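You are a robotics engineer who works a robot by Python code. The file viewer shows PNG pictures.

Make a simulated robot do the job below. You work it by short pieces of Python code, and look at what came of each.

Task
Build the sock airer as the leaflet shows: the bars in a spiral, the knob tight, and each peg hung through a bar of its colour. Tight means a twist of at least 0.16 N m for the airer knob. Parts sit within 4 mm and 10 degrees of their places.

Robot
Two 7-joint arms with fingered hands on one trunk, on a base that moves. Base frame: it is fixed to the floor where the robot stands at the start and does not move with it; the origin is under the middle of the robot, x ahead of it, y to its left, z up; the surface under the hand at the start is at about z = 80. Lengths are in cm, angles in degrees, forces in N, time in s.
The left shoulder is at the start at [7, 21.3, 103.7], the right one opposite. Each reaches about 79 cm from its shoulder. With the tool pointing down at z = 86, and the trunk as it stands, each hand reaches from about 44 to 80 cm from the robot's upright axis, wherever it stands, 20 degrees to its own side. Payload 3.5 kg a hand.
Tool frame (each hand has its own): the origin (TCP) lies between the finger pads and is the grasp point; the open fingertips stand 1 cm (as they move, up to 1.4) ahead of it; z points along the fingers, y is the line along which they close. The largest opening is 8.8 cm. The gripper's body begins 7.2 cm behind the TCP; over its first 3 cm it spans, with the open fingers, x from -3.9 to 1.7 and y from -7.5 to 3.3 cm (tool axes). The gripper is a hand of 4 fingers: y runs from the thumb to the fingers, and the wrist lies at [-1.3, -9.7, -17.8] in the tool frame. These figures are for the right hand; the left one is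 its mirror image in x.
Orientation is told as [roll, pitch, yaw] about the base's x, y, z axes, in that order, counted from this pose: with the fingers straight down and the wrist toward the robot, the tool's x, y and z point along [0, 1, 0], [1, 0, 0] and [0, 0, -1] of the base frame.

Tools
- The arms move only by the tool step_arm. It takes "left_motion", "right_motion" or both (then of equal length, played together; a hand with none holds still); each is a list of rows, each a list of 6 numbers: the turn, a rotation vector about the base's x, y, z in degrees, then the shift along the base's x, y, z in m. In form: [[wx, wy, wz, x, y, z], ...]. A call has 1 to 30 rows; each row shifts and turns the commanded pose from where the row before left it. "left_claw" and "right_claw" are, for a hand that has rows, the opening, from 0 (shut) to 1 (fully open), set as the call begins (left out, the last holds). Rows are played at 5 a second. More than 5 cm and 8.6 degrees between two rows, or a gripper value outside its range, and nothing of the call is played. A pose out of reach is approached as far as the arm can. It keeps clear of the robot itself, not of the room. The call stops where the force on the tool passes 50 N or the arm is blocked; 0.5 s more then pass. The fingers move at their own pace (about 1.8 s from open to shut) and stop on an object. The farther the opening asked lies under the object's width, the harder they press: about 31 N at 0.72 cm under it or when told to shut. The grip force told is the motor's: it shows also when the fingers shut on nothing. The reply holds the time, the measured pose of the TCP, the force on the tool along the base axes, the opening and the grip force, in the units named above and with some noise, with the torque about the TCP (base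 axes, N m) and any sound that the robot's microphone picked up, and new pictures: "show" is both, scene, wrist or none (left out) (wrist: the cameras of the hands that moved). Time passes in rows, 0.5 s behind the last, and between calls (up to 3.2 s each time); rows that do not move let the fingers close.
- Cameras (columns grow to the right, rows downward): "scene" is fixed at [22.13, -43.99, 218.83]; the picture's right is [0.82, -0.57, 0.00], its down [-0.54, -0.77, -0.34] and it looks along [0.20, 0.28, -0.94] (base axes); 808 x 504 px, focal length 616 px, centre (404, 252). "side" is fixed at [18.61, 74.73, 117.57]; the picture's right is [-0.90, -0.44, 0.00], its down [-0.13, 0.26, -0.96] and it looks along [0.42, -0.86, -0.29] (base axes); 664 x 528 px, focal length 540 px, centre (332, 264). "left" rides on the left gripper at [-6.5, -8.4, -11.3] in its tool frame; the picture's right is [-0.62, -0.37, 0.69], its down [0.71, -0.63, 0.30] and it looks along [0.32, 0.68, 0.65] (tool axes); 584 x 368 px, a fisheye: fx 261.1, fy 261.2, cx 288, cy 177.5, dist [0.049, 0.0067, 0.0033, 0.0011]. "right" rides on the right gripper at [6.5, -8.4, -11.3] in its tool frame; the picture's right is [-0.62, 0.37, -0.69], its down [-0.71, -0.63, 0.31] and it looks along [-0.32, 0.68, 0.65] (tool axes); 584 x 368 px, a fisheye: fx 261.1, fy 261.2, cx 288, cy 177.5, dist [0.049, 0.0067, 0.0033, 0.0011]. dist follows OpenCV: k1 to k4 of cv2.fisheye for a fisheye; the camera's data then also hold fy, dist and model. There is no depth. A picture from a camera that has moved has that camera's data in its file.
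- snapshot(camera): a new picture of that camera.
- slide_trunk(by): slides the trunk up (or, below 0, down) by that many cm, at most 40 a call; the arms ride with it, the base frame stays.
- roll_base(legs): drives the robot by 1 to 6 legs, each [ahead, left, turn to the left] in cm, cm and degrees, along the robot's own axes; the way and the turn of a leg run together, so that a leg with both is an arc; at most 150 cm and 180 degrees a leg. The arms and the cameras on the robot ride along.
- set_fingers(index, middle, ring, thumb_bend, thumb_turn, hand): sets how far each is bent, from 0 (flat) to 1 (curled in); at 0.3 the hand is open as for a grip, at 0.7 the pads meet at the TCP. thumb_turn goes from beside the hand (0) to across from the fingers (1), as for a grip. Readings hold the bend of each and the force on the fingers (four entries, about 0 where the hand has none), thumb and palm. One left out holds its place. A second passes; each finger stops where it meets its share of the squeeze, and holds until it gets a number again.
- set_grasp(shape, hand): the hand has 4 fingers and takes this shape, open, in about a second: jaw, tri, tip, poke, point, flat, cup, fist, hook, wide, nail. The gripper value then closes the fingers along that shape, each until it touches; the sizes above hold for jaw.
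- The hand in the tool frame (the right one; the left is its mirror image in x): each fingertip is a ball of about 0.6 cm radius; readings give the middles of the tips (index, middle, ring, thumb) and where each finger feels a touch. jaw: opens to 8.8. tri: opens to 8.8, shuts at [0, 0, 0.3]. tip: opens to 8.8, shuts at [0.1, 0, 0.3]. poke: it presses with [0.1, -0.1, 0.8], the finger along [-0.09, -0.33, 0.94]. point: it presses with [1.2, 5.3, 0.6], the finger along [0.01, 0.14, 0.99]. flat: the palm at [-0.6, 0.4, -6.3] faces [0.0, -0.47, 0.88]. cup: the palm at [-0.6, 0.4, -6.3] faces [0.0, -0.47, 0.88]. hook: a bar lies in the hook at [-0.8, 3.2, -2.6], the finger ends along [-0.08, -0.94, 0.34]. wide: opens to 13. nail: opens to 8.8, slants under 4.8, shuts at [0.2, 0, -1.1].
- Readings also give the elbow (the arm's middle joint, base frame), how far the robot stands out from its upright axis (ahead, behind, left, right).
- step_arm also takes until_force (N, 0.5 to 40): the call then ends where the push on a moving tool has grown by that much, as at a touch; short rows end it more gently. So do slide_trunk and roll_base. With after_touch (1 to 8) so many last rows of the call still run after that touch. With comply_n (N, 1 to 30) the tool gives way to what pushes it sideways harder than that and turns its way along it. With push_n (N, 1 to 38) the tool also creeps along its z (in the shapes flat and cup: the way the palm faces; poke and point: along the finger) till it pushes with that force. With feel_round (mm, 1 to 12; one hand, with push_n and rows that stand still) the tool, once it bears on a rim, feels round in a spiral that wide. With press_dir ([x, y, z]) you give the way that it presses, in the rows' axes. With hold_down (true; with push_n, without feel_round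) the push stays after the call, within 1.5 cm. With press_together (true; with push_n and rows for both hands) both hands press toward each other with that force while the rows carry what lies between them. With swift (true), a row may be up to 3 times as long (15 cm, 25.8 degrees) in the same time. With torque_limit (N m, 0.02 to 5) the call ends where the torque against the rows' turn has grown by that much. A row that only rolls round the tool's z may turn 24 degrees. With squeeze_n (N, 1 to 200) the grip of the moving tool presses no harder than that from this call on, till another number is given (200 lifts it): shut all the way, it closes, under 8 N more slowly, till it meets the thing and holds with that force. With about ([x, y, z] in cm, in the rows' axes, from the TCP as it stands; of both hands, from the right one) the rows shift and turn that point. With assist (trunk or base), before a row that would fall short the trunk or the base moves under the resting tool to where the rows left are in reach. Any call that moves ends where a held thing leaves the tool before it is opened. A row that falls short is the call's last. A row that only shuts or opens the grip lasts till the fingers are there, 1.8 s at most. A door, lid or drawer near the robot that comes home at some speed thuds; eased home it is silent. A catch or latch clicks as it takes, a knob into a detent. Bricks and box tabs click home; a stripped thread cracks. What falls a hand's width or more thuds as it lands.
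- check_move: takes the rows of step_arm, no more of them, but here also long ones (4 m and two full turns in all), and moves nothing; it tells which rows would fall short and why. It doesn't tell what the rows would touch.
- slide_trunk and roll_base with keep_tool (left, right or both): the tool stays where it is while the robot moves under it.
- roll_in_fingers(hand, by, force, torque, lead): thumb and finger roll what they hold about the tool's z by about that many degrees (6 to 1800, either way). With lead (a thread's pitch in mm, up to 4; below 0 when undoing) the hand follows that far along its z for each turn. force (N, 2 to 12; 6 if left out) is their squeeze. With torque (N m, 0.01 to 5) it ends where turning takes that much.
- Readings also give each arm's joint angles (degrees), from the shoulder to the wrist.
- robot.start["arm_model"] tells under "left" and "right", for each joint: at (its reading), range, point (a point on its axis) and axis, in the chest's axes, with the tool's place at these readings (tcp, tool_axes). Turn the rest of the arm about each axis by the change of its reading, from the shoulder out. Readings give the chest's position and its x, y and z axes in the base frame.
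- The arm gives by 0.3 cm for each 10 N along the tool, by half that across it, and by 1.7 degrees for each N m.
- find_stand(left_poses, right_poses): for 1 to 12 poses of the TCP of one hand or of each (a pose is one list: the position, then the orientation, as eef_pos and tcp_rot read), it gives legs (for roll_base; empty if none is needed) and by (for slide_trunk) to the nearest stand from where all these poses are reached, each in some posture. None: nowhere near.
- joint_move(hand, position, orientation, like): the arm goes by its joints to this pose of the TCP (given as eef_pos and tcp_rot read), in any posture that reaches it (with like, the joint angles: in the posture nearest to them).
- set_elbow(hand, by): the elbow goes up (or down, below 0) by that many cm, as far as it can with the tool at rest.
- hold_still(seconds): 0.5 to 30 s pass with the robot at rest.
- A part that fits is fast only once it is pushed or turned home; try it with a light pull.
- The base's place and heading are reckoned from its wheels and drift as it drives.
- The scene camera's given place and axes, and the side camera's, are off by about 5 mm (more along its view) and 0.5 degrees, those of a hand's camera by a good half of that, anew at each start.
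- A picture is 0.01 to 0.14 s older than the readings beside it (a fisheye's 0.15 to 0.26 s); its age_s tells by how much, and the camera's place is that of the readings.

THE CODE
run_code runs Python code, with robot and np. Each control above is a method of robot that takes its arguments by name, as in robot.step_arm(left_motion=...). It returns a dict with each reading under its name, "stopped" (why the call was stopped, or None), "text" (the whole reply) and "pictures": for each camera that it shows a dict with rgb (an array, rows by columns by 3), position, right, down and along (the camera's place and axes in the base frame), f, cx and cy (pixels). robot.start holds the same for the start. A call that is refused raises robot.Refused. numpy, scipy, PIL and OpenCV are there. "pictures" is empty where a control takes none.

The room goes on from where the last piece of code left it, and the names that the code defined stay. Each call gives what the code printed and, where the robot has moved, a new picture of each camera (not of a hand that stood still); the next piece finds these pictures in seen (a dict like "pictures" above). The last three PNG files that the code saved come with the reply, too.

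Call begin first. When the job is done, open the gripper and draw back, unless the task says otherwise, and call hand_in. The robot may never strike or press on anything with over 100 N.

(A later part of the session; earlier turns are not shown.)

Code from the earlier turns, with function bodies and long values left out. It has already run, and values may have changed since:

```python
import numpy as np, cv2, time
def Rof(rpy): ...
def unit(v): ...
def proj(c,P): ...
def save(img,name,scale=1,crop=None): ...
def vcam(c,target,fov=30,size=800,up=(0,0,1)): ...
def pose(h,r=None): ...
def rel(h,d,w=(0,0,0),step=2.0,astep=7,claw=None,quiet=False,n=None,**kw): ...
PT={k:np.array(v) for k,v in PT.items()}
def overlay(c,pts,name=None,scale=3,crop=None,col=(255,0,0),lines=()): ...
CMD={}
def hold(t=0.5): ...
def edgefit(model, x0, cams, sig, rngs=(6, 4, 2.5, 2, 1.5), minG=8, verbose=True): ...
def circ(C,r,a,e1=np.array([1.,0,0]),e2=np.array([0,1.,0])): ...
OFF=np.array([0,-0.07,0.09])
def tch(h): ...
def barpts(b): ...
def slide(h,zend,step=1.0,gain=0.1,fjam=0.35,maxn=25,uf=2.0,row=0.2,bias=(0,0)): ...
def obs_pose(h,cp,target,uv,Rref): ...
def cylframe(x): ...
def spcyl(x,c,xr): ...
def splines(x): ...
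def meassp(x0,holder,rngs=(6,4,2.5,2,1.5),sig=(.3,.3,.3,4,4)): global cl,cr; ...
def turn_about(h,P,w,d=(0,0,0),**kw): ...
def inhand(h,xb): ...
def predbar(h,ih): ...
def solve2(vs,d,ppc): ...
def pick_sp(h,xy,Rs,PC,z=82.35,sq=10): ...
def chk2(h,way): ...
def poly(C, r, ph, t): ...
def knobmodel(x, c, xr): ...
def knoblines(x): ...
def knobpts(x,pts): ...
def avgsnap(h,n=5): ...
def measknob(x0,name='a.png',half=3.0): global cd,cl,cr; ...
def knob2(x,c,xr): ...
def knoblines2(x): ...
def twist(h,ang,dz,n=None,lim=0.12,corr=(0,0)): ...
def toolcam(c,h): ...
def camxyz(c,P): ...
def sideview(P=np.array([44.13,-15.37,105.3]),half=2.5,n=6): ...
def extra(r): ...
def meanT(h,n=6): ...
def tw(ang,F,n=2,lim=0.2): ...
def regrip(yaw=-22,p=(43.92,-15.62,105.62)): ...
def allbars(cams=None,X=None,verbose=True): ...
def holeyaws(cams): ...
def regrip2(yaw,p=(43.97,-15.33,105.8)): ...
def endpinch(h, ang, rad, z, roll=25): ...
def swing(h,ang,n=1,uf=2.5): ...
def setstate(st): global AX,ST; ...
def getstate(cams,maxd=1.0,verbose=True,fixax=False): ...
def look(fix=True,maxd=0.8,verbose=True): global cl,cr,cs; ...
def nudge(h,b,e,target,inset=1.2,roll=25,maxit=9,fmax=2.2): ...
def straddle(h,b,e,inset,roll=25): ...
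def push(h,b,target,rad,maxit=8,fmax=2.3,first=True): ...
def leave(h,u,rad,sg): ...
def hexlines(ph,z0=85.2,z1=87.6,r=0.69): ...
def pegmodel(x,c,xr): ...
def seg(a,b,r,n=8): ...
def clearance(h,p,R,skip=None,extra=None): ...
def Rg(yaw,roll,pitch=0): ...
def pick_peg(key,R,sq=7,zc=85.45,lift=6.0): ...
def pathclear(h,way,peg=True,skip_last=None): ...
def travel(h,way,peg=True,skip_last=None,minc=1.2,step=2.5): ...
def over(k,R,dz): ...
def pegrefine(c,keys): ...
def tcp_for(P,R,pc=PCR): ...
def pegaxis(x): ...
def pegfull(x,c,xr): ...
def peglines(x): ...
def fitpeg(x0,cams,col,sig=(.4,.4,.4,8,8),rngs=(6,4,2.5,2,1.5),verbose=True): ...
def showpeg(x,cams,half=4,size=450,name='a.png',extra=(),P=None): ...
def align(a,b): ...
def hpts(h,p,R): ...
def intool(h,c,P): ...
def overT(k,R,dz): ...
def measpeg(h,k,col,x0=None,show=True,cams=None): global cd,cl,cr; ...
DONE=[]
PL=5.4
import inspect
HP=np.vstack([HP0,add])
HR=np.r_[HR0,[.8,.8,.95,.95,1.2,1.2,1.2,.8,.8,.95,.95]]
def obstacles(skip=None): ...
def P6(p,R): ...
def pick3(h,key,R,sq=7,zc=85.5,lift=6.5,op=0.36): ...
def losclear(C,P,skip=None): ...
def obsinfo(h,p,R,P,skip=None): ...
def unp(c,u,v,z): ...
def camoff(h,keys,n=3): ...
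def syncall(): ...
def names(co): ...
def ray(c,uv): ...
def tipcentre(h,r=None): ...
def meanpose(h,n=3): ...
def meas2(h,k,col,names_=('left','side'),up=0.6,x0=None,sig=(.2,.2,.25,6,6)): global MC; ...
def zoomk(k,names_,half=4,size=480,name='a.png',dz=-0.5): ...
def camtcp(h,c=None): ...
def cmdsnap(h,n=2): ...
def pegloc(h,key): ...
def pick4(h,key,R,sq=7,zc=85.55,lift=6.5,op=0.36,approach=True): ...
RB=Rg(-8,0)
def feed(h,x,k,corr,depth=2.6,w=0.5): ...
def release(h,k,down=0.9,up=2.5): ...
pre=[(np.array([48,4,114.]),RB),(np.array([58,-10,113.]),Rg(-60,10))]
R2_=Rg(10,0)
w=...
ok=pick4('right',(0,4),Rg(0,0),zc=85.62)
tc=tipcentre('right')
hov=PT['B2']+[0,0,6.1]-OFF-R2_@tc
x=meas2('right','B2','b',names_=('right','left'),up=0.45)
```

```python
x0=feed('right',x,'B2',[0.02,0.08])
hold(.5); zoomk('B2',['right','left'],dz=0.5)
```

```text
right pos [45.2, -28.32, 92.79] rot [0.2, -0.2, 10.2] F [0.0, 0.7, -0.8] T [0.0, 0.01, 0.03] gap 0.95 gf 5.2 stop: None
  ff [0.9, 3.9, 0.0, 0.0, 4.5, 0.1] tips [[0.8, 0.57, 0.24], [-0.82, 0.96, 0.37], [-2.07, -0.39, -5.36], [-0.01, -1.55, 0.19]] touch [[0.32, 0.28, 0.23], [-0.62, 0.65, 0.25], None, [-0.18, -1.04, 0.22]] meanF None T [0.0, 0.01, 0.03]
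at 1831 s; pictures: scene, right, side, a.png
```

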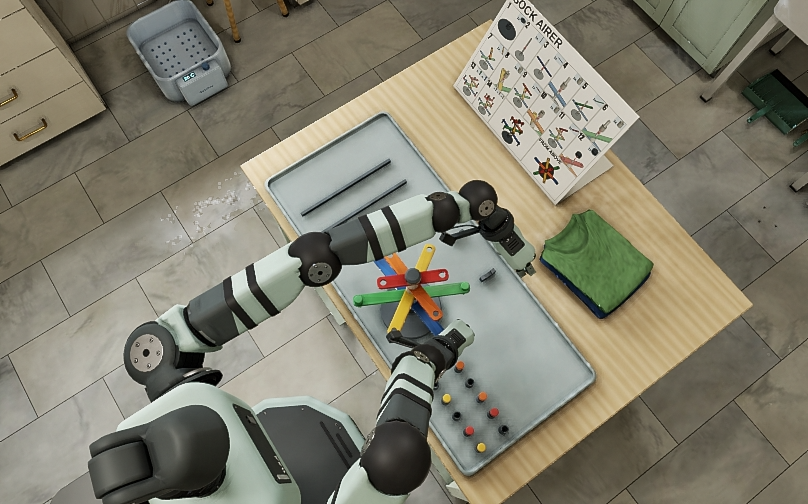

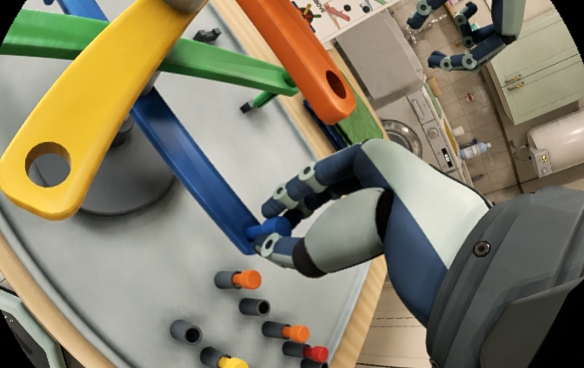

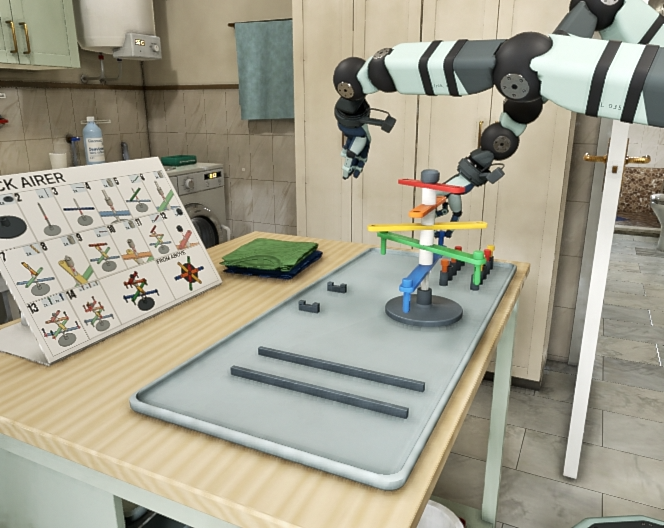

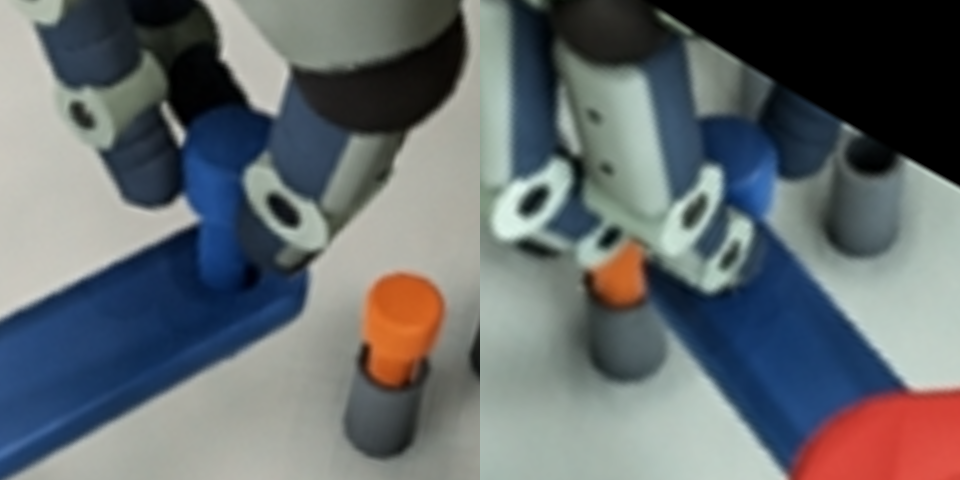

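```python
release('right','B2',down=1.1)
travel('right',[(np.array([45.6,-33.5,98.]),R2_)],peg=False,skip_last='b'); hold(1)
zoomk('B2',['right','left']); look()
```

```text
ff [0.1, 0.0, 0.0, 0.0, 0.0, 0.0] tips [[0.77, 1.98, 0.26], [-0.86, 1.87, 0.38], [-2.1, -0.55, -4.73], [0.06, -2.08, 0.3]] touch None meanF [-0.12, -0.02, -0.02] T [-0.02, 0.01, 0.01]
clear [2.0] every row is in reach
{'x': 44.34, 'y0': -15.64, 'b': 93.75, 'g': -27.54, 'y': 32.4, 'o': 91.76, 'r': -26.76} n {'b': 0, 'g': 0, 'y': 2, 'o': 2, 'r': 2} maxres 0.4
at 1838 s; pictures: scene, right, side, a.png
```

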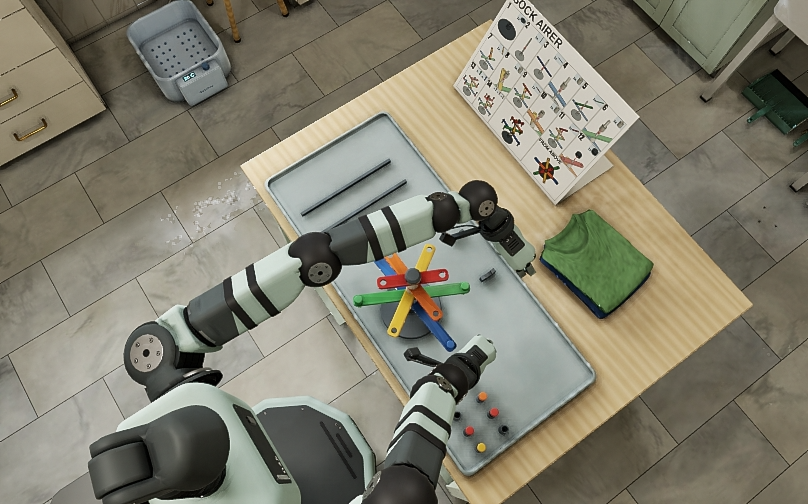

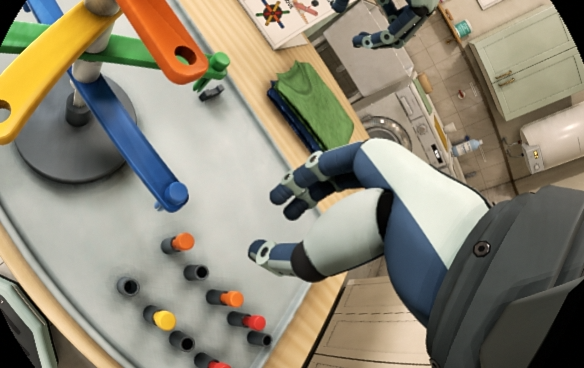

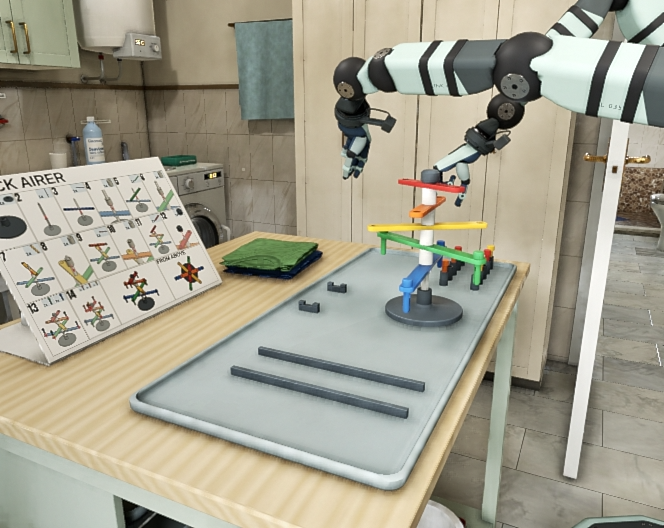

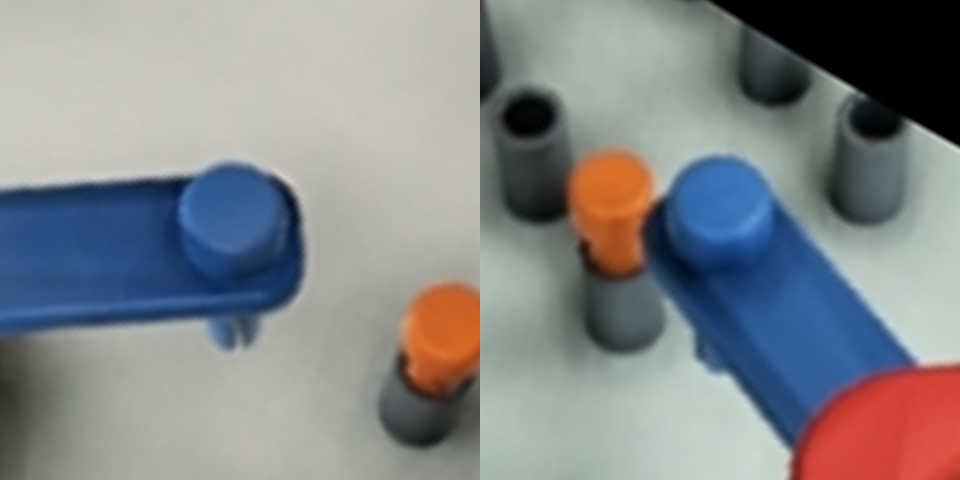

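```python
D0=list(DONE)
print('yaw',list(range(-120,91,15)))
for k in ['Y2','Y0','O2','O0','R2','R0']:
    for h in ['right','left']:
        row=[]
        for yaw in range(-120,91,15):
            R=Rg(yaw,0); row.append(min(clearance(h,overT(k,R,dz),R,k[0].lower()) for dz in (1.3,2.5,3.5,5,6.5)))
        print(k,h[0],np.round(row,1))
    DONE.append(k)
DONE[:]=D0
```

```text
yaw [-120, -105, -90, -75, -60, -45, -30, -15, 0, 15, 30, 45, 60, 75, 90]
Y2 r [0.3 0.4 0.7 1.3 2.3 3.  2.5 2.3 2.3 2.2 2.  1.6 1.5 1.3 1.4]
Y2 l [0.3 0.4 0.9 1.8 2.9 2.6 2.3 2.2 1.8 1.5 1.4 1.3 1.4 1.5 1.9]
Y0 r [1.6 1.5 1.5 1.6 1.8 2.3 2.6 2.2 1.3 1.1 0.8 0.7 0.4 0.5 0.8]
Y0 l [1.6 1.7 2.  2.6 3.5 2.8 2.3 1.7 1.5 1.3 0.8 0.6 0.4 0.5 1. ]
O2 r [ 0.6  0.4 -0.2 -0.1  0.4  1.3  2.4  3.   2.3  1.6  1.2  1.   0.9  0.8  0.6]
O2 l [ 0.5 -0.  -0.2  0.2  1.   2.1  2.8  2.4  1.8  1.3  0.9  0.7  0.6  0.4  0.6]
O0 r [ 1.1  0.9  0.7  0.5  0.7  0.8  1.3  2.1  2.4  2.1  1.4  0.9  0.7  0.5 -0. ]
O0 l [ 0.8  0.5  0.7  0.8  1.5  2.3  3.1  3.2  2.3  1.6  1.   0.7  0.6  0.1 -0.1]
R2 r [3.  2.4 1.8 1.2 0.7 0.3 0.4 0.2 0.3 0.7 1.4 2.2 2.8 3.2 2.6]
R2 l [3.  2.4 1.7 0.9 0.3 0.2 0.4 0.3 0.5 1.  1.6 2.2 2.8 3.1 2.2]
R0 r [ 2.7  3.1  2.6  2.   1.1  0.4 -0.1 -0.1  0.3  1.   1.8  2.7  3.   2.4  1.8]
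R0 l [ 2.7  3.1  2.3  1.4  0.6  0.1 -0.1  0.1  0.7  1.5  2.3  2.8  3.   2.4  1.7]
at 1838 s; pictures: none, as the robot has not moved
```

```python
src=inspect.getsource(pick4).replace("mv=np.r_[y[:2],zc]-(CMD[h][0]+OFF+dh+R@PCT)","mv=np.r_[y[:2],zc]-(CMD[h][0]+OFF+dh+R@PCT)+R@BIAS[h]")
BIAS={'left':np.zeros(3),'right':np.array([-0.22,-0.15,0])}
exec(src)
travel('left',[(np.array([60,-10,113.]),Rg(-65,10)),(np.array([54,-2,112.]),Rof([-15,0,-60]))],peg=False,step=3.5)
RY=Rg(-5,0)
w=[(np.array([38.8,-48.8,93.]),Rg(0,0)),(np.array([38.8,-48.8,85.7]),Rg(0,0)),(np.array([38.8,-48.8,93.]),Rg(0,0)),(np.array([36,-27,105.]),RY),(overT('Y2',RY,6.2),RY),(overT('Y2',RY,1.2),RY)]
print(pathclear('right',w,True,'y'),chk2('right',w))
assert 'every' in chk2('right',w)
ok=pick4('right',(1,4),Rg(0,0),zc=85.5); print(ok)
```

```text
clear [6.9, 12.7] every row is in reach
[4.1, 17.4, 17.4, 5.2, 1.0, 2.2] every row is in reach
clear [6.7, 17.3]
pegs used 6 hand is off by [ 0.04 -0.22  0.07] peg [ 38.82 -48.82  86.06   0.79   1.08] nominal [ 38.83 -48.81]
move [-0.18 -0.   -2.51]
at [38.67, -48.71, 85.69] [ 38.84 -48.79  85.69] want [ 38.89 -48.72  85.7 ]
  ff [2.6, 2.4, 0.0, 0.1, 4.5, 0.0] tips [[0.81, 1.0, 0.27], [-0.79, 1.21, 0.29], [-2.02, -0.65, -4.85], [0.0, -1.07, 0.16]] touch [[0.38, 0.7, 0.32], [-0.62, 0.9, 0.27], None, [0.0, -0.71, 0.18]] meanF [-0.03, 0.19, -0.03] T [0.0, -0.01, 0.0]
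gap 1.09 [-0.11  0.17  0.24]
  ff [3.5, 3.3, 0.0, 0.0, 6.2, 0.0] tips [[0.81, 1.0, 0.27], [-0.73, 1.28, 0.35], [-2.09, -0.3, -5.59], [0.0, -1.07, 0.16]] touch [[0.54, 0.65, 0.29], [-0.49, 0.79, 0.24], None, [0.01, -0.67, 0.2]] meanF None T [-0.01, 0.0, 0.01]
gap 1.09
True
at 1855 s; pictures: scene, right, left, side, b.png
```

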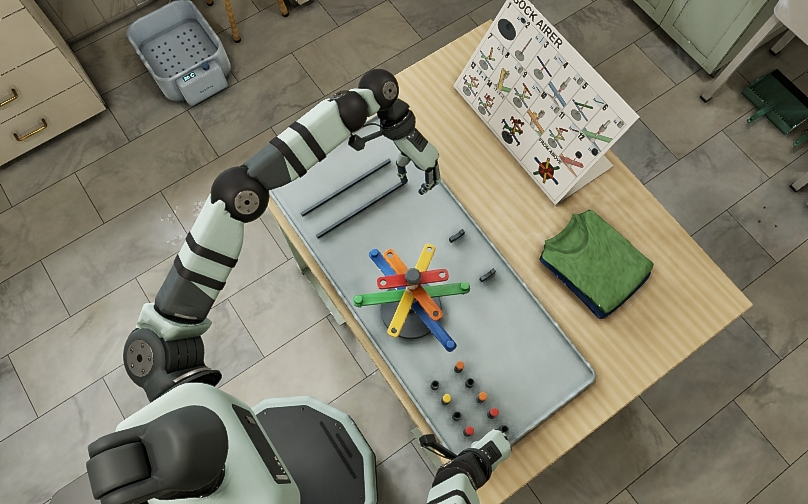

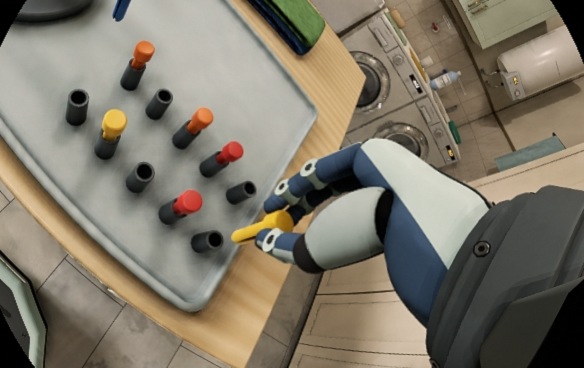

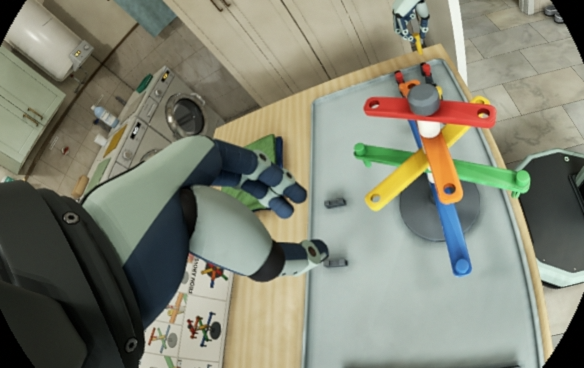

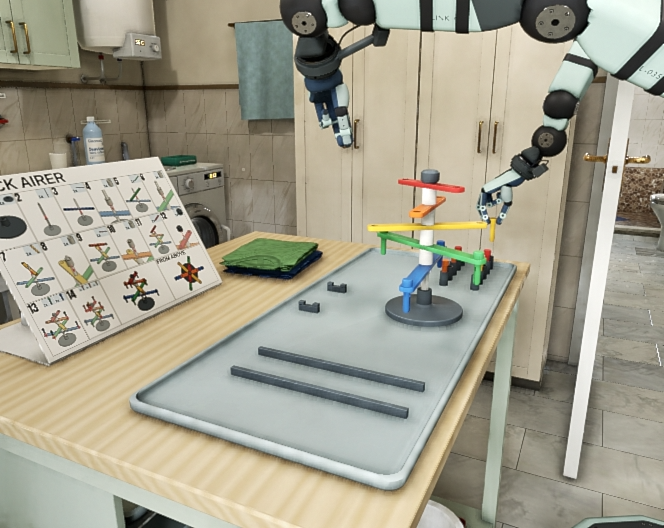

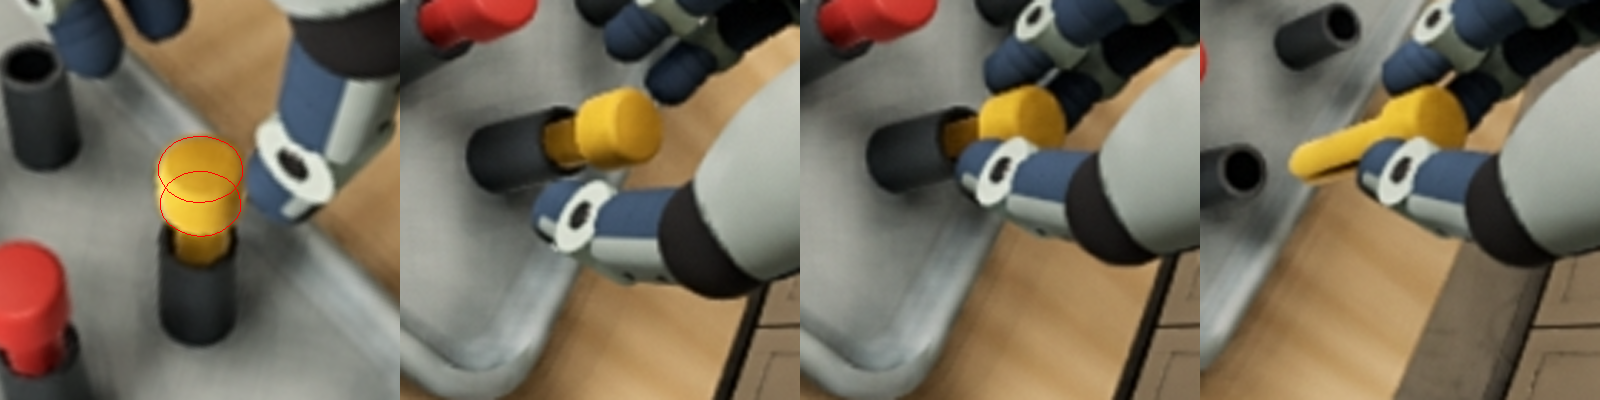

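```python
BIAS['right']=np.array([-0.25,0.0,0])
tc=tipcentre('right'); print(tc)
hov=PT['Y2']+[0,0,6.1]-OFF-RY@tc
travel('right',[(np.array([36,-27,105.]),RY),(hov,RY)],peg=True,skip_last='y',minc=0.9,step=3.5)
hold(.8); tch('right')
x=meas2('right','Y2','y',names_=('right','side'),up=0.53)
```

```text
[-0.135  0.176  0.26 ]
clear [5.2, 3.6] every row is in reach
  ff [3.3, 3.1, 0.0, 0.0, 5.4, 0.1] tips [[0.8, 0.92, 0.29], [-0.7, 1.21, 0.25], [-2.09, -0.3, -5.59], [0.06, -1.18, 0.24]] touch [[0.52, 0.76, 0.24], [-0.64, 0.77, 0.21], None, [0.0, -0.75, 0.17]] meanF [0.24, 0.14, 0.11] T [0.0, 0.0, 0.0]
no landmarks
guess [ 36.3  -20.66 103.79   0.     0.  ] tc [-0.14  0.07  0.26]
peg top [ 36.26 -20.44 103.94] axis [-0.015  0.054  0.998] tip [ 36.34 -20.73  98.55] [(18, 0.1), (33, 0.19)]
  hole right None
  tip-hole [-0.07 -0.05  1.4 ] tilt [-0.9  3.1]
at 1860 s; pictures: scene, right, side, a.png
```

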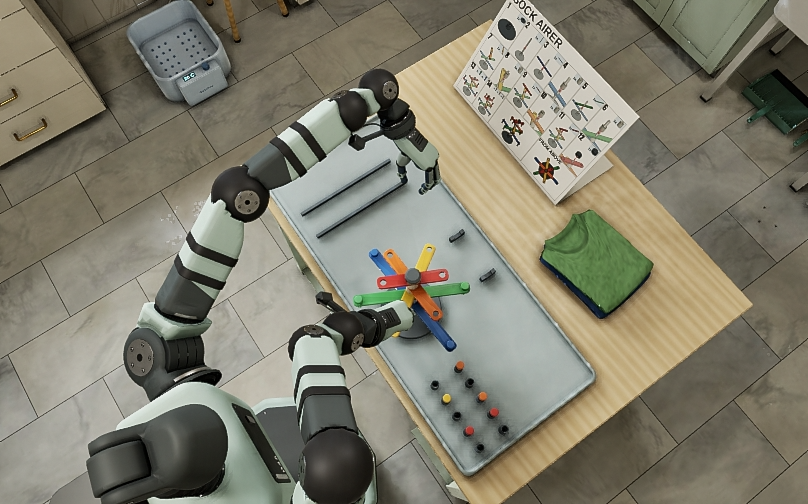

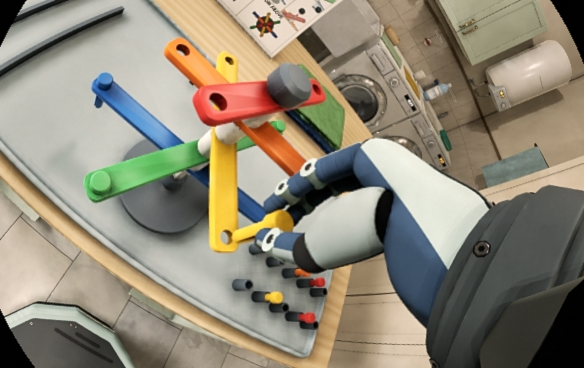

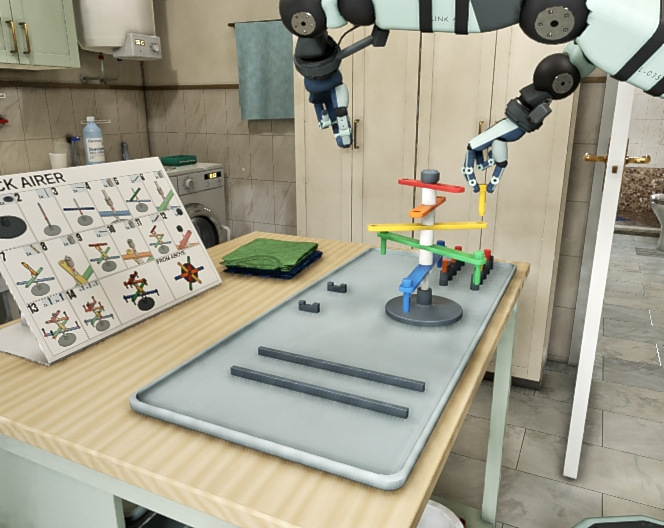

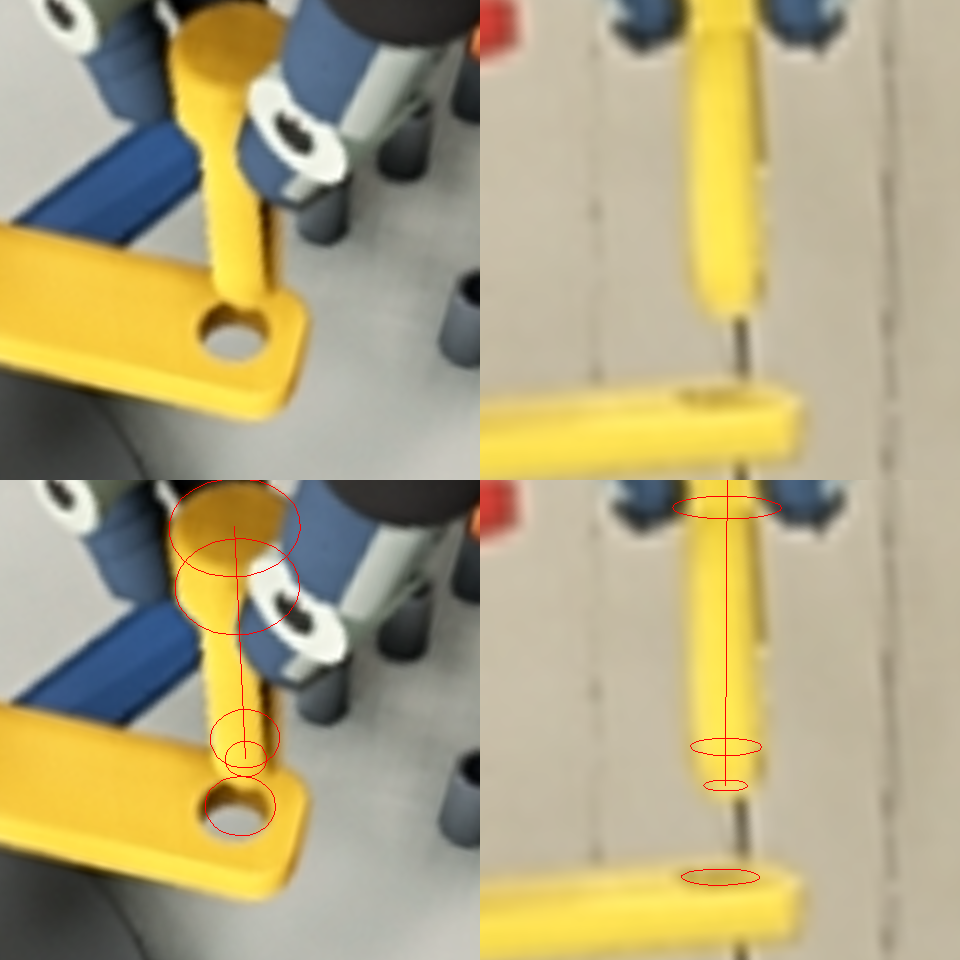

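```python
def holefit(c,k):
    def model(x,cc,xr):
        v=np.array(cc['position'])-PT[k]; az=np.arctan2(v[1],v[0]); a=az+np.linspace(-2.0,2.0,22); C=PT[k]+np.r_[x[:2],0]
        return circ(C,x[2],a),circ(C,x[2],a+.05)
    x,T=edgefit(model,np.array([0,0,0.59]),[c],[.3,.3,.01],(4,3,2,1.5),verbose=False); return x,int(T[0][3].sum())
def meas3(h,k,col,names_,up=0.6,x0=None,sig=(.25,.25,.25,6,6)):
    global MC
    MC=[]
    for nm in names_:
        c=cmdsnap(nm) if nm in('left','right') else avgsnap(nm,2)
        if nm!='side':
            y,n=holefit(c,k); print('  hole',nm,y.round(2),n,end=''); c['position']=np.array(c['position'])-np.r_[y[:2],0]
        MC.append(c)
    p,R=pose(h); tc=tipcentre(h)
    if x0 is None: x0=np.r_[CMD[h][0]+OFF+R@tc+[0,0,up],0,0]
    print('\nguess',x0.round(2),'tc',tc.round(2))
    x=fitpeg(x0,MC,col,sig=sig)
    A=pegaxis(x); tip=x[:3]-PL*A; print('  tip-hole',(tip-PT[k]).round(2),'tilt',np.degrees(A[:2]).round(1))
    P=PT[k]+[0,0,min(2.4,max(tip[2]-PT[k][2]+1.8,0.8))]; vv=[vcam(c,P,np.degrees(2*3.6/np.linalg.norm(c['position']-P)),480) for c in MC]
    save(np.hstack([np.vstack([v['rgb'],overlay(v,[],None,1,lines=peglines(x)+[circ(PT[k],0.59,np.linspace(0,6.3,25))])]) for v in vv]),'a.png')
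    return x
x=meas3('right','Y2','y',('right','side'),up=0.6)
```

```text
hole right [0.03 0.21 0.59] 22
guess [ 36.3  -20.66 103.86   0.     0.  ] tc [-0.14  0.07  0.26]
peg top [ 36.3  -20.62 103.93] axis [-0.012  0.054  0.998] tip [ 36.36 -20.91  98.54] [(19, 0.14), (33, 0.18)]
  tip-hole [-0.04 -0.23  1.39] tilt [-0.7  3.1]
at 1860 s; pictures: a.png
```

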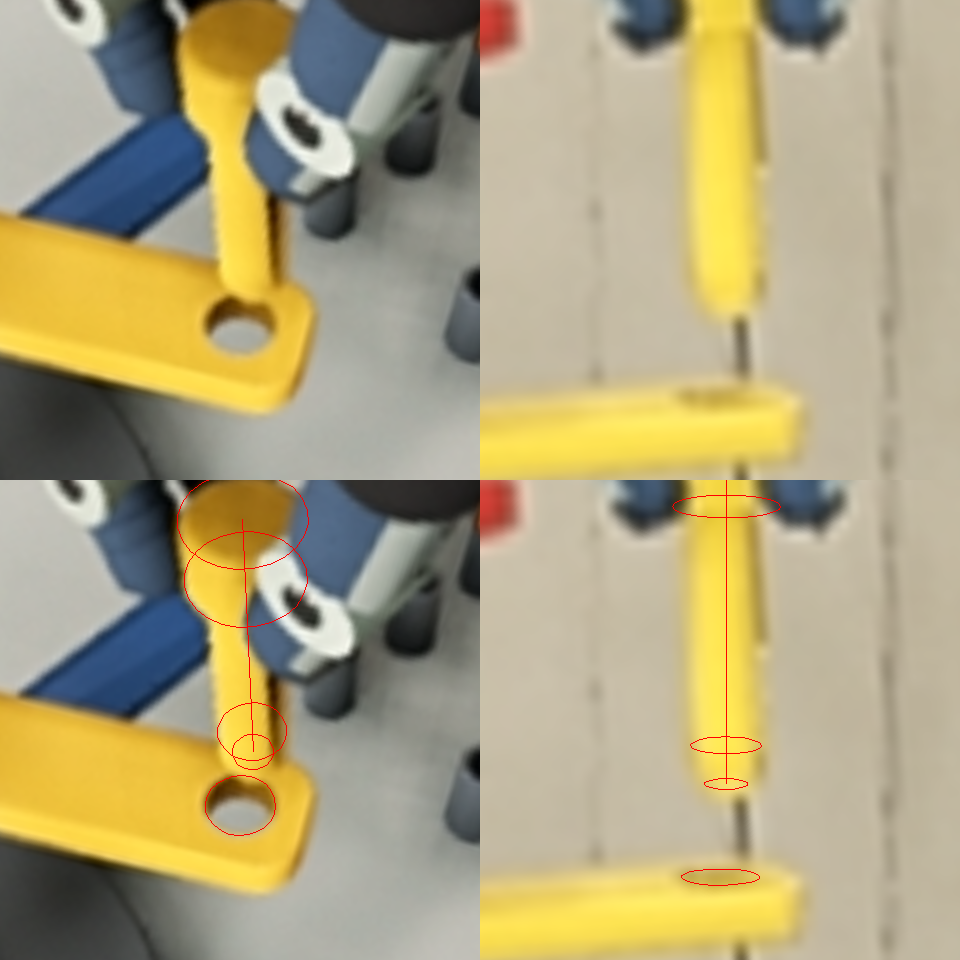

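```python
d=np.array([0.08,0.18,-0.9]); r=rel('right',d,step=0.35,until_force=2,alpha=0); hold(.6)
x0=x.copy(); x0[:3]+=d
x=meas3('right','Y2','y',('right','side'),x0=x0,sig=(.2,.2,.15,3,3))
```

```text
right pos [36.27, -20.32, 102.63] rot [0.0, -0.2, -4.9] F [0.0, 0.2, -0.7] T [0.0, -0.01, 0.02] gap 1.06 gf 6.9 stop: None
  hole right [ 0.28 -0.04  0.5 ] 22
guess [ 36.38 -20.44 103.03  -0.68   3.08] tc [-0.14  0.07  0.26]
peg top [ 36.36 -20.38 103.06] axis [-0.009  0.05   0.999] tip [ 36.41 -20.65  97.67] [(16, 0.12), (33, 0.15)]
  tip-hole [0.   0.03 0.52] tilt [-0.5  2.8]
at 1862 s; pictures: scene, right, side, a.png
```

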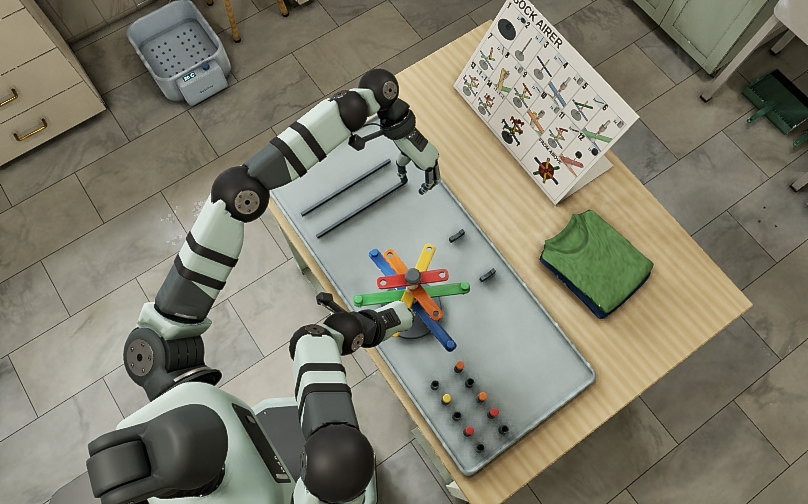

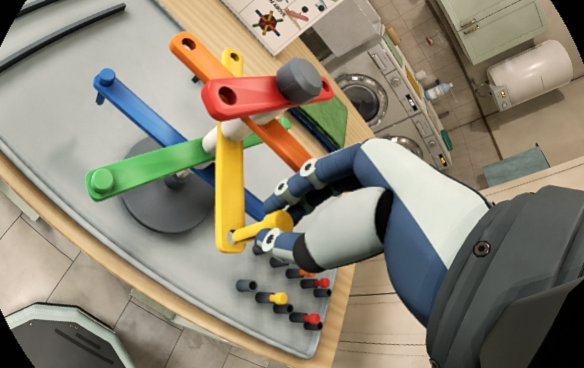

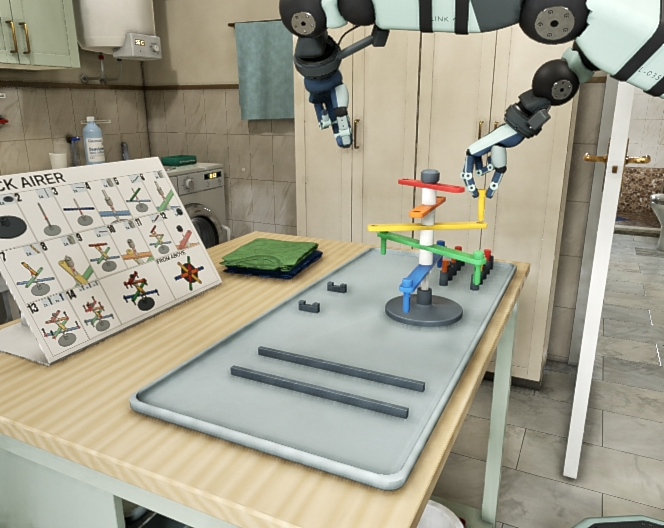

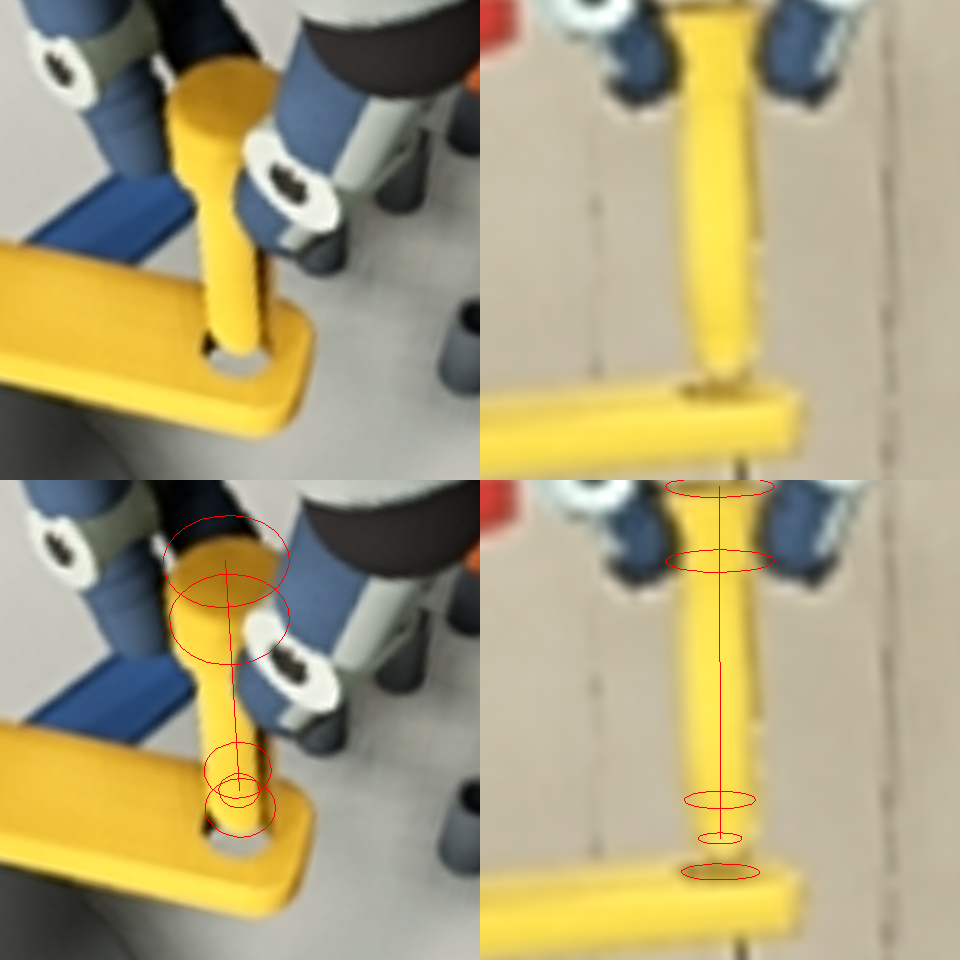

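```python
x0=feed('right',x,'Y2',[0.02,0.02])
hold(.5); zoomk('Y2',['right','side'],dz=0.5)
```

```text
right pos [36.38, -20.5, 99.51] rot [-0.1, -0.2, -4.9] F [-1.1, 0.7, -0.5] T [0.04, -0.01, -0.02] gap 1.06 gf 6.6 stop: None
  ff [3.6, 3.4, 0.1, 0.0, 6.0, 0.0] tips [[0.8, 0.92, 0.29], [-0.7, 1.19, 0.33], [-2.09, -0.3, -5.59], [0.12, -1.14, 0.2]] touch [[0.53, 0.76, 0.28], [-0.48, 0.76, 0.32], None, [0.02, -0.74, 0.19]] meanF None T [0.04, -0.01, -0.02]
at 1866 s; pictures: scene, right, side, a.png
```

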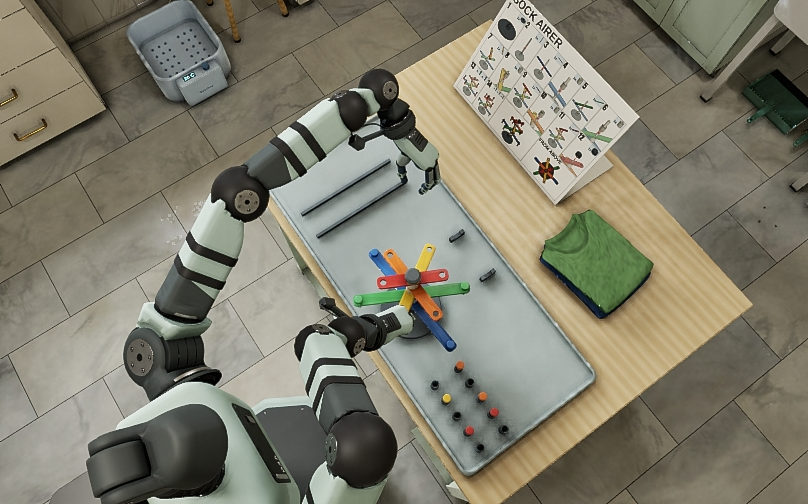

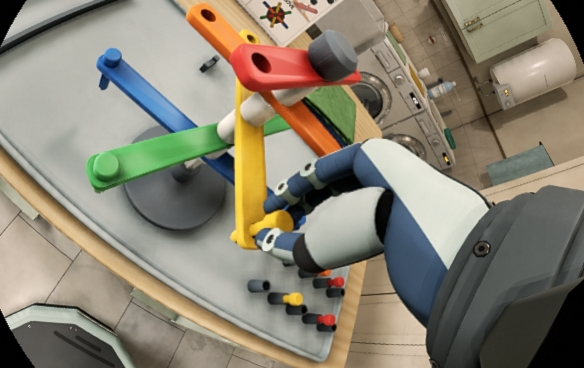

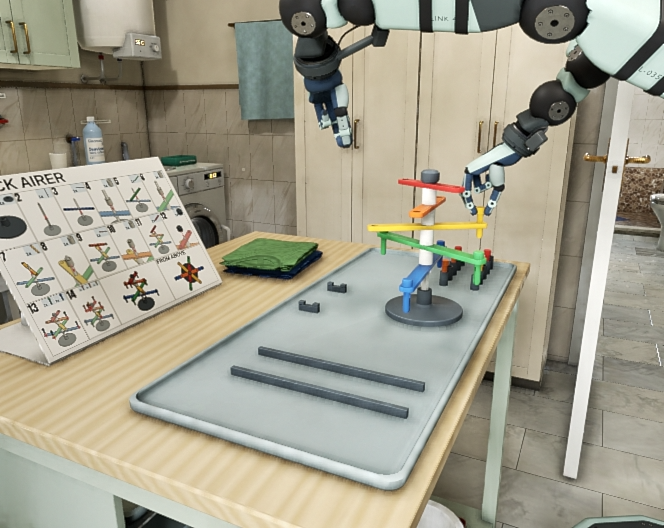

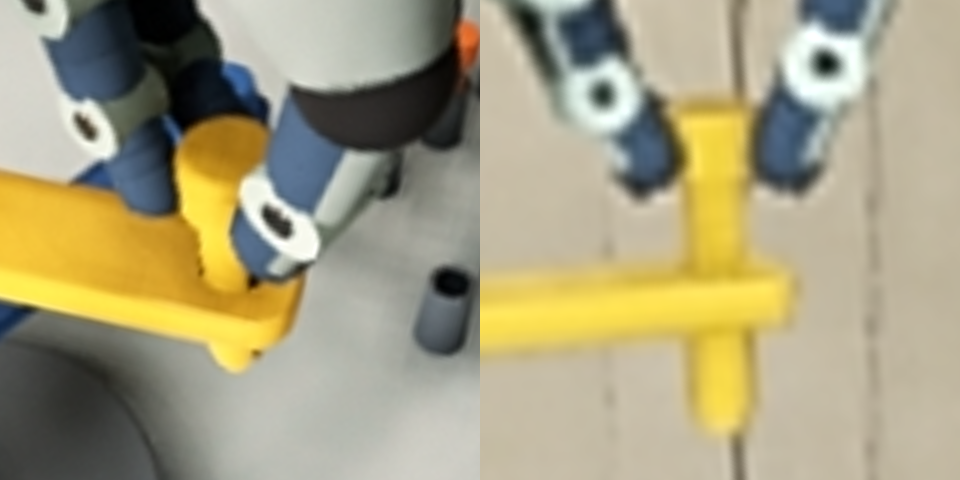

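```python
release('right','Y2',down=0.9)
travel('right',[(np.array([35.5,-25,105.]),RY)],peg=False,skip_last='y'); hold(1)
zoomk('Y2',['right','side']); look()
RO=Rg(-10,0)
for yp in (-10,0,10,20):
    Rp=Rg(yp,0); P0=np.array([45.24,-32.92,85.7])
    w=[(np.array([40,-36,102.]),Rp),(P0+[0,-1.5,7],Rp),(P0+[0,0,2.4],Rp),(P0,Rp),(P0+[0,0,5],Rp),(np.array([45,-32,104.]),RO),(np.array([44.7,-27,108.5]),RO),(overT('O2',RO,6.2),RO),(overT('O2',RO,1.2),RO)]
    print(yp,pathclear('right',w,True,'o'),chk2('right',w))
```

```text
ff [0.0, 0.1, 0.0, 0.0, 0.0, 0.0] tips [[0.75, 1.86, 0.26], [-0.66, 1.9, 0.32], [-2.19, -0.64, -4.65], [0.01, -1.92, 0.24]] touch None meanF [0.23, 0.09, -0.16] T [-0.01, 0.0, 0.01]
clear [1.9] every row is in reach
{'x': 44.4, 'y0': -15.62, 'b': 93.75, 'g': -27.54, 'y': 32.48, 'o': 92.05, 'r': -26.63} n {'b': 0, 'g': 0, 'y': 1, 'o': 3, 'r': 3} maxres 0.3
-10 [3.6, 4.0, 1.3, 0.1, 0.1, 2.2, 3.4, 1.0, 2.8] every row is in reach
0 [3.6, 4.0, 2.2, 1.4, 1.4, 1.9, 3.4, 1.0, 2.8] every row is in reach
10 [3.6, 3.6, 1.8, 1.8, 1.4, 1.6, 3.4, 1.0, 2.8] every row is in reach
20 [3.6, 3.3, 1.3, 1.3, 1.0, 1.2, 3.4, 1.0, 2.8] every row is in reach
at 1873 s; pictures: scene, right, side, a.png
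```

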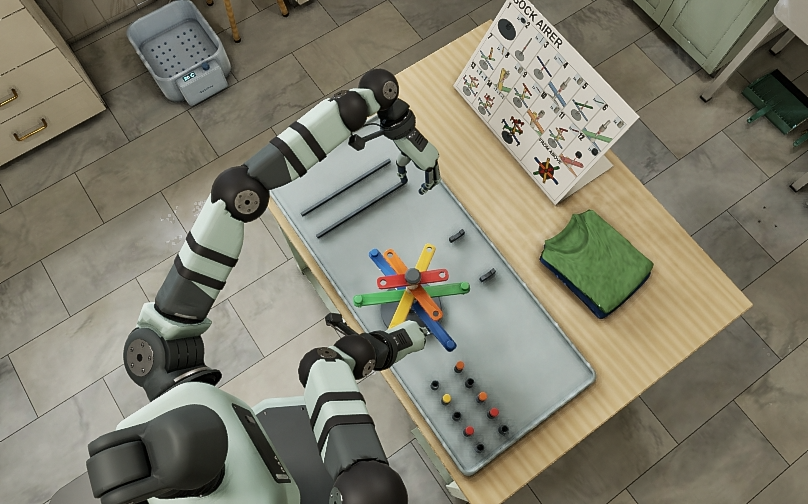

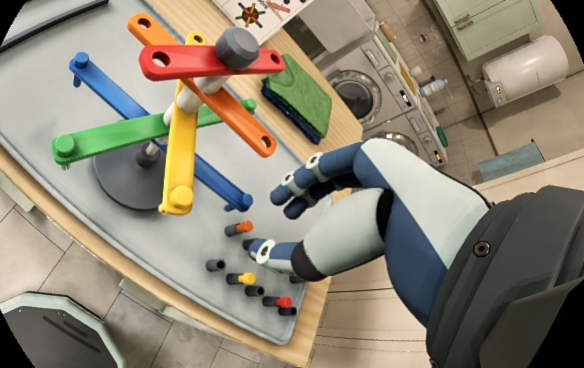

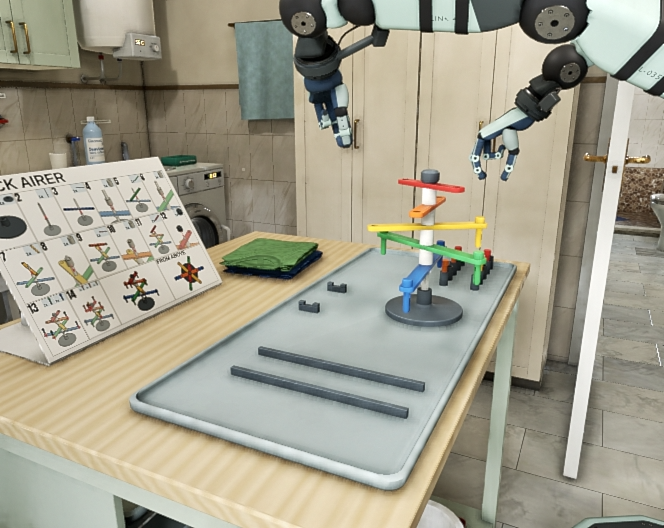

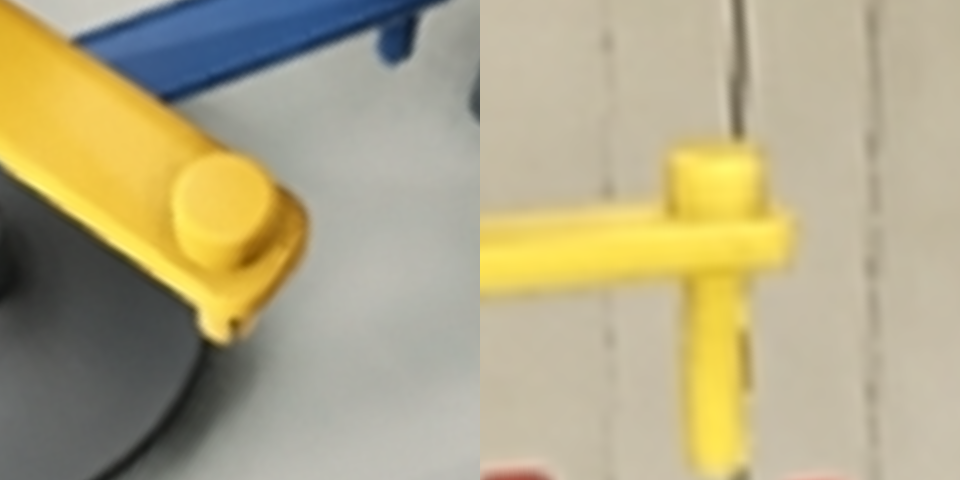

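```python
def handpts(h,p,R): return (HP*([-1,1,1] if h=='left' else [1,1,1]))@R.T+p
def pix(h,p,R,P):
    s=1 if h=='right' else -1
    c=dict(position=p+R@[6.5*s,-8.4,-11.3],right=R@([-.62,.37,-.69] if s==1 else [-.62,-.37,.69]),down=R@([-.71,-.63,.31] if s==1 else [.71,-.63,.30]),along=R@[-.32*s,.68,.65],f=261.1,fy=261.2,cx=288,cy=177.5,dist=[.049,.0067,.0033,.0011],model='fisheye')
    return proj(c,P),c['position']
def findobs(ho,k,hw,Rw,cands,top=6):
    P=PT[k]+[0,0,1]; pw=overT(k,Rw,6); W=np.vstack([handpts(hw,pw,Rw),handpts(hw,pw-[0,0,5],Rw)]); WR=np.r_[HR,HR]
    Cw=pw+Rw@[6.5*(1 if hw=='right' else -1),-8.4,-11.3]; out=[]
    for p,yaw,roll in cands:
        R=Rg(yaw,roll); p=np.array(p,float); uv,C=pix(ho,p,R,P); uv2,_=pix(ho,p,R,P+[0,0,4])
        u=uv[0] if ho=='left' else 584-uv[0]; u2=uv2[0] if ho=='left' else 584-uv2[0]
        if not(340<u<540 and 30<uv[1]<330 and 300<u2<560 and 10<uv2[1]<350): continue
        Hh=handpts(ho,p,R); dd=(np.linalg.norm(Hh[:,None]-W[None],axis=2)-HR[:,None]-WR[None]).min()
        if dd<5: continue
        cl_=clearance(ho,p,R)
        if cl_<4 or Hh[:,2].min()<88: continue
        los=losclear(C,P,k[0].lower())
        d=P-C; n=len(HR); t=np.clip((W[:n]-C)@d/(d@d),0,1); lh=(np.linalg.norm(C+t[:,None]*d-W[:n],axis=1)-HR).min()
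        if los<0.6 or lh<0.6: continue
        a=abs(np.cross(unit(np.r_[d[:2],0]),unit(np.r_[(P-Cw)[:2],0]))[2]); sc=a*np.hypot(*d[:2])/np.linalg.norm(d)**2
        out.append((sc,p,yaw,roll,uv.round(),C.round(1),round(dd,1),round(cl_,1)))
    out.sort(key=lambda o:-o[0]); res=[]
    for o in out[:60]:
        R=Rg(o[2],o[3]); mid=(CMD[ho][0]+o[1])/2; mid[2]=max(CMD[ho][0][2],o[1][2],112)
        t=chk2(ho,[(o[1]+[0,0,max(0,112-o[1][2])],R),(o[1],R)])
        if 'every' in t:
            print(o); res.append(o)
            if len(res)>=top: break
    return res
cands=[((x_,y_,z_),yaw,roll) for x_ in (54,58,62) for y_ in (-28,-24,-20,-16,-12) for z_ in (100,104,108,112) for yaw in (-120,-105,-90,-75) for roll in (0,15,30)]
res=findobs('left','O2','right',RO,cands)
```

```text
(np.float64(0.03348014970743303), array([ 58., -20., 104.]), -75, 0, array([477.,  71.]), array([ 49.5, -13.6, 115.3]), np.float64(6.6), np.float64(4.7))
(np.float64(0.030173772163318402), array([ 58., -24., 108.]), -105, 15, array([446.,  51.]), array([ 51.3, -13.5, 117.2]), np.float64(5.2), np.float64(8.0))
(np.float64(0.028005490696044372), array([ 58., -16., 108.]), -105, 15, array([364.,  44.]), array([ 51.3,  -5.5, 117.2]), np.float64(5.8), np.float64(5.8))
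(np.float64(0.027597760414900196), array([ 58., -20., 108.]), -90, 15, array([442.,  45.]), array([ 48.8, -11.6, 117.2]), np.float64(5.5), np.float64(7.0))
(np.float64(0.02568135096627309), array([ 58., -16., 112.]), -120, 30, array([357.,  51.]), array([ 52.4,  -3.1, 118.5]), np.float64(5.9), np.float64(8.1))
(np.float64(0.024557196220781098), array([ 58., -16., 108.]), -75, 0, array([454.,  73.]), array([ 49.5,  -9.6, 119.3]), np.float64(8.3), np.float64(6.8))
at 1873 s; pictures: scene, side
```

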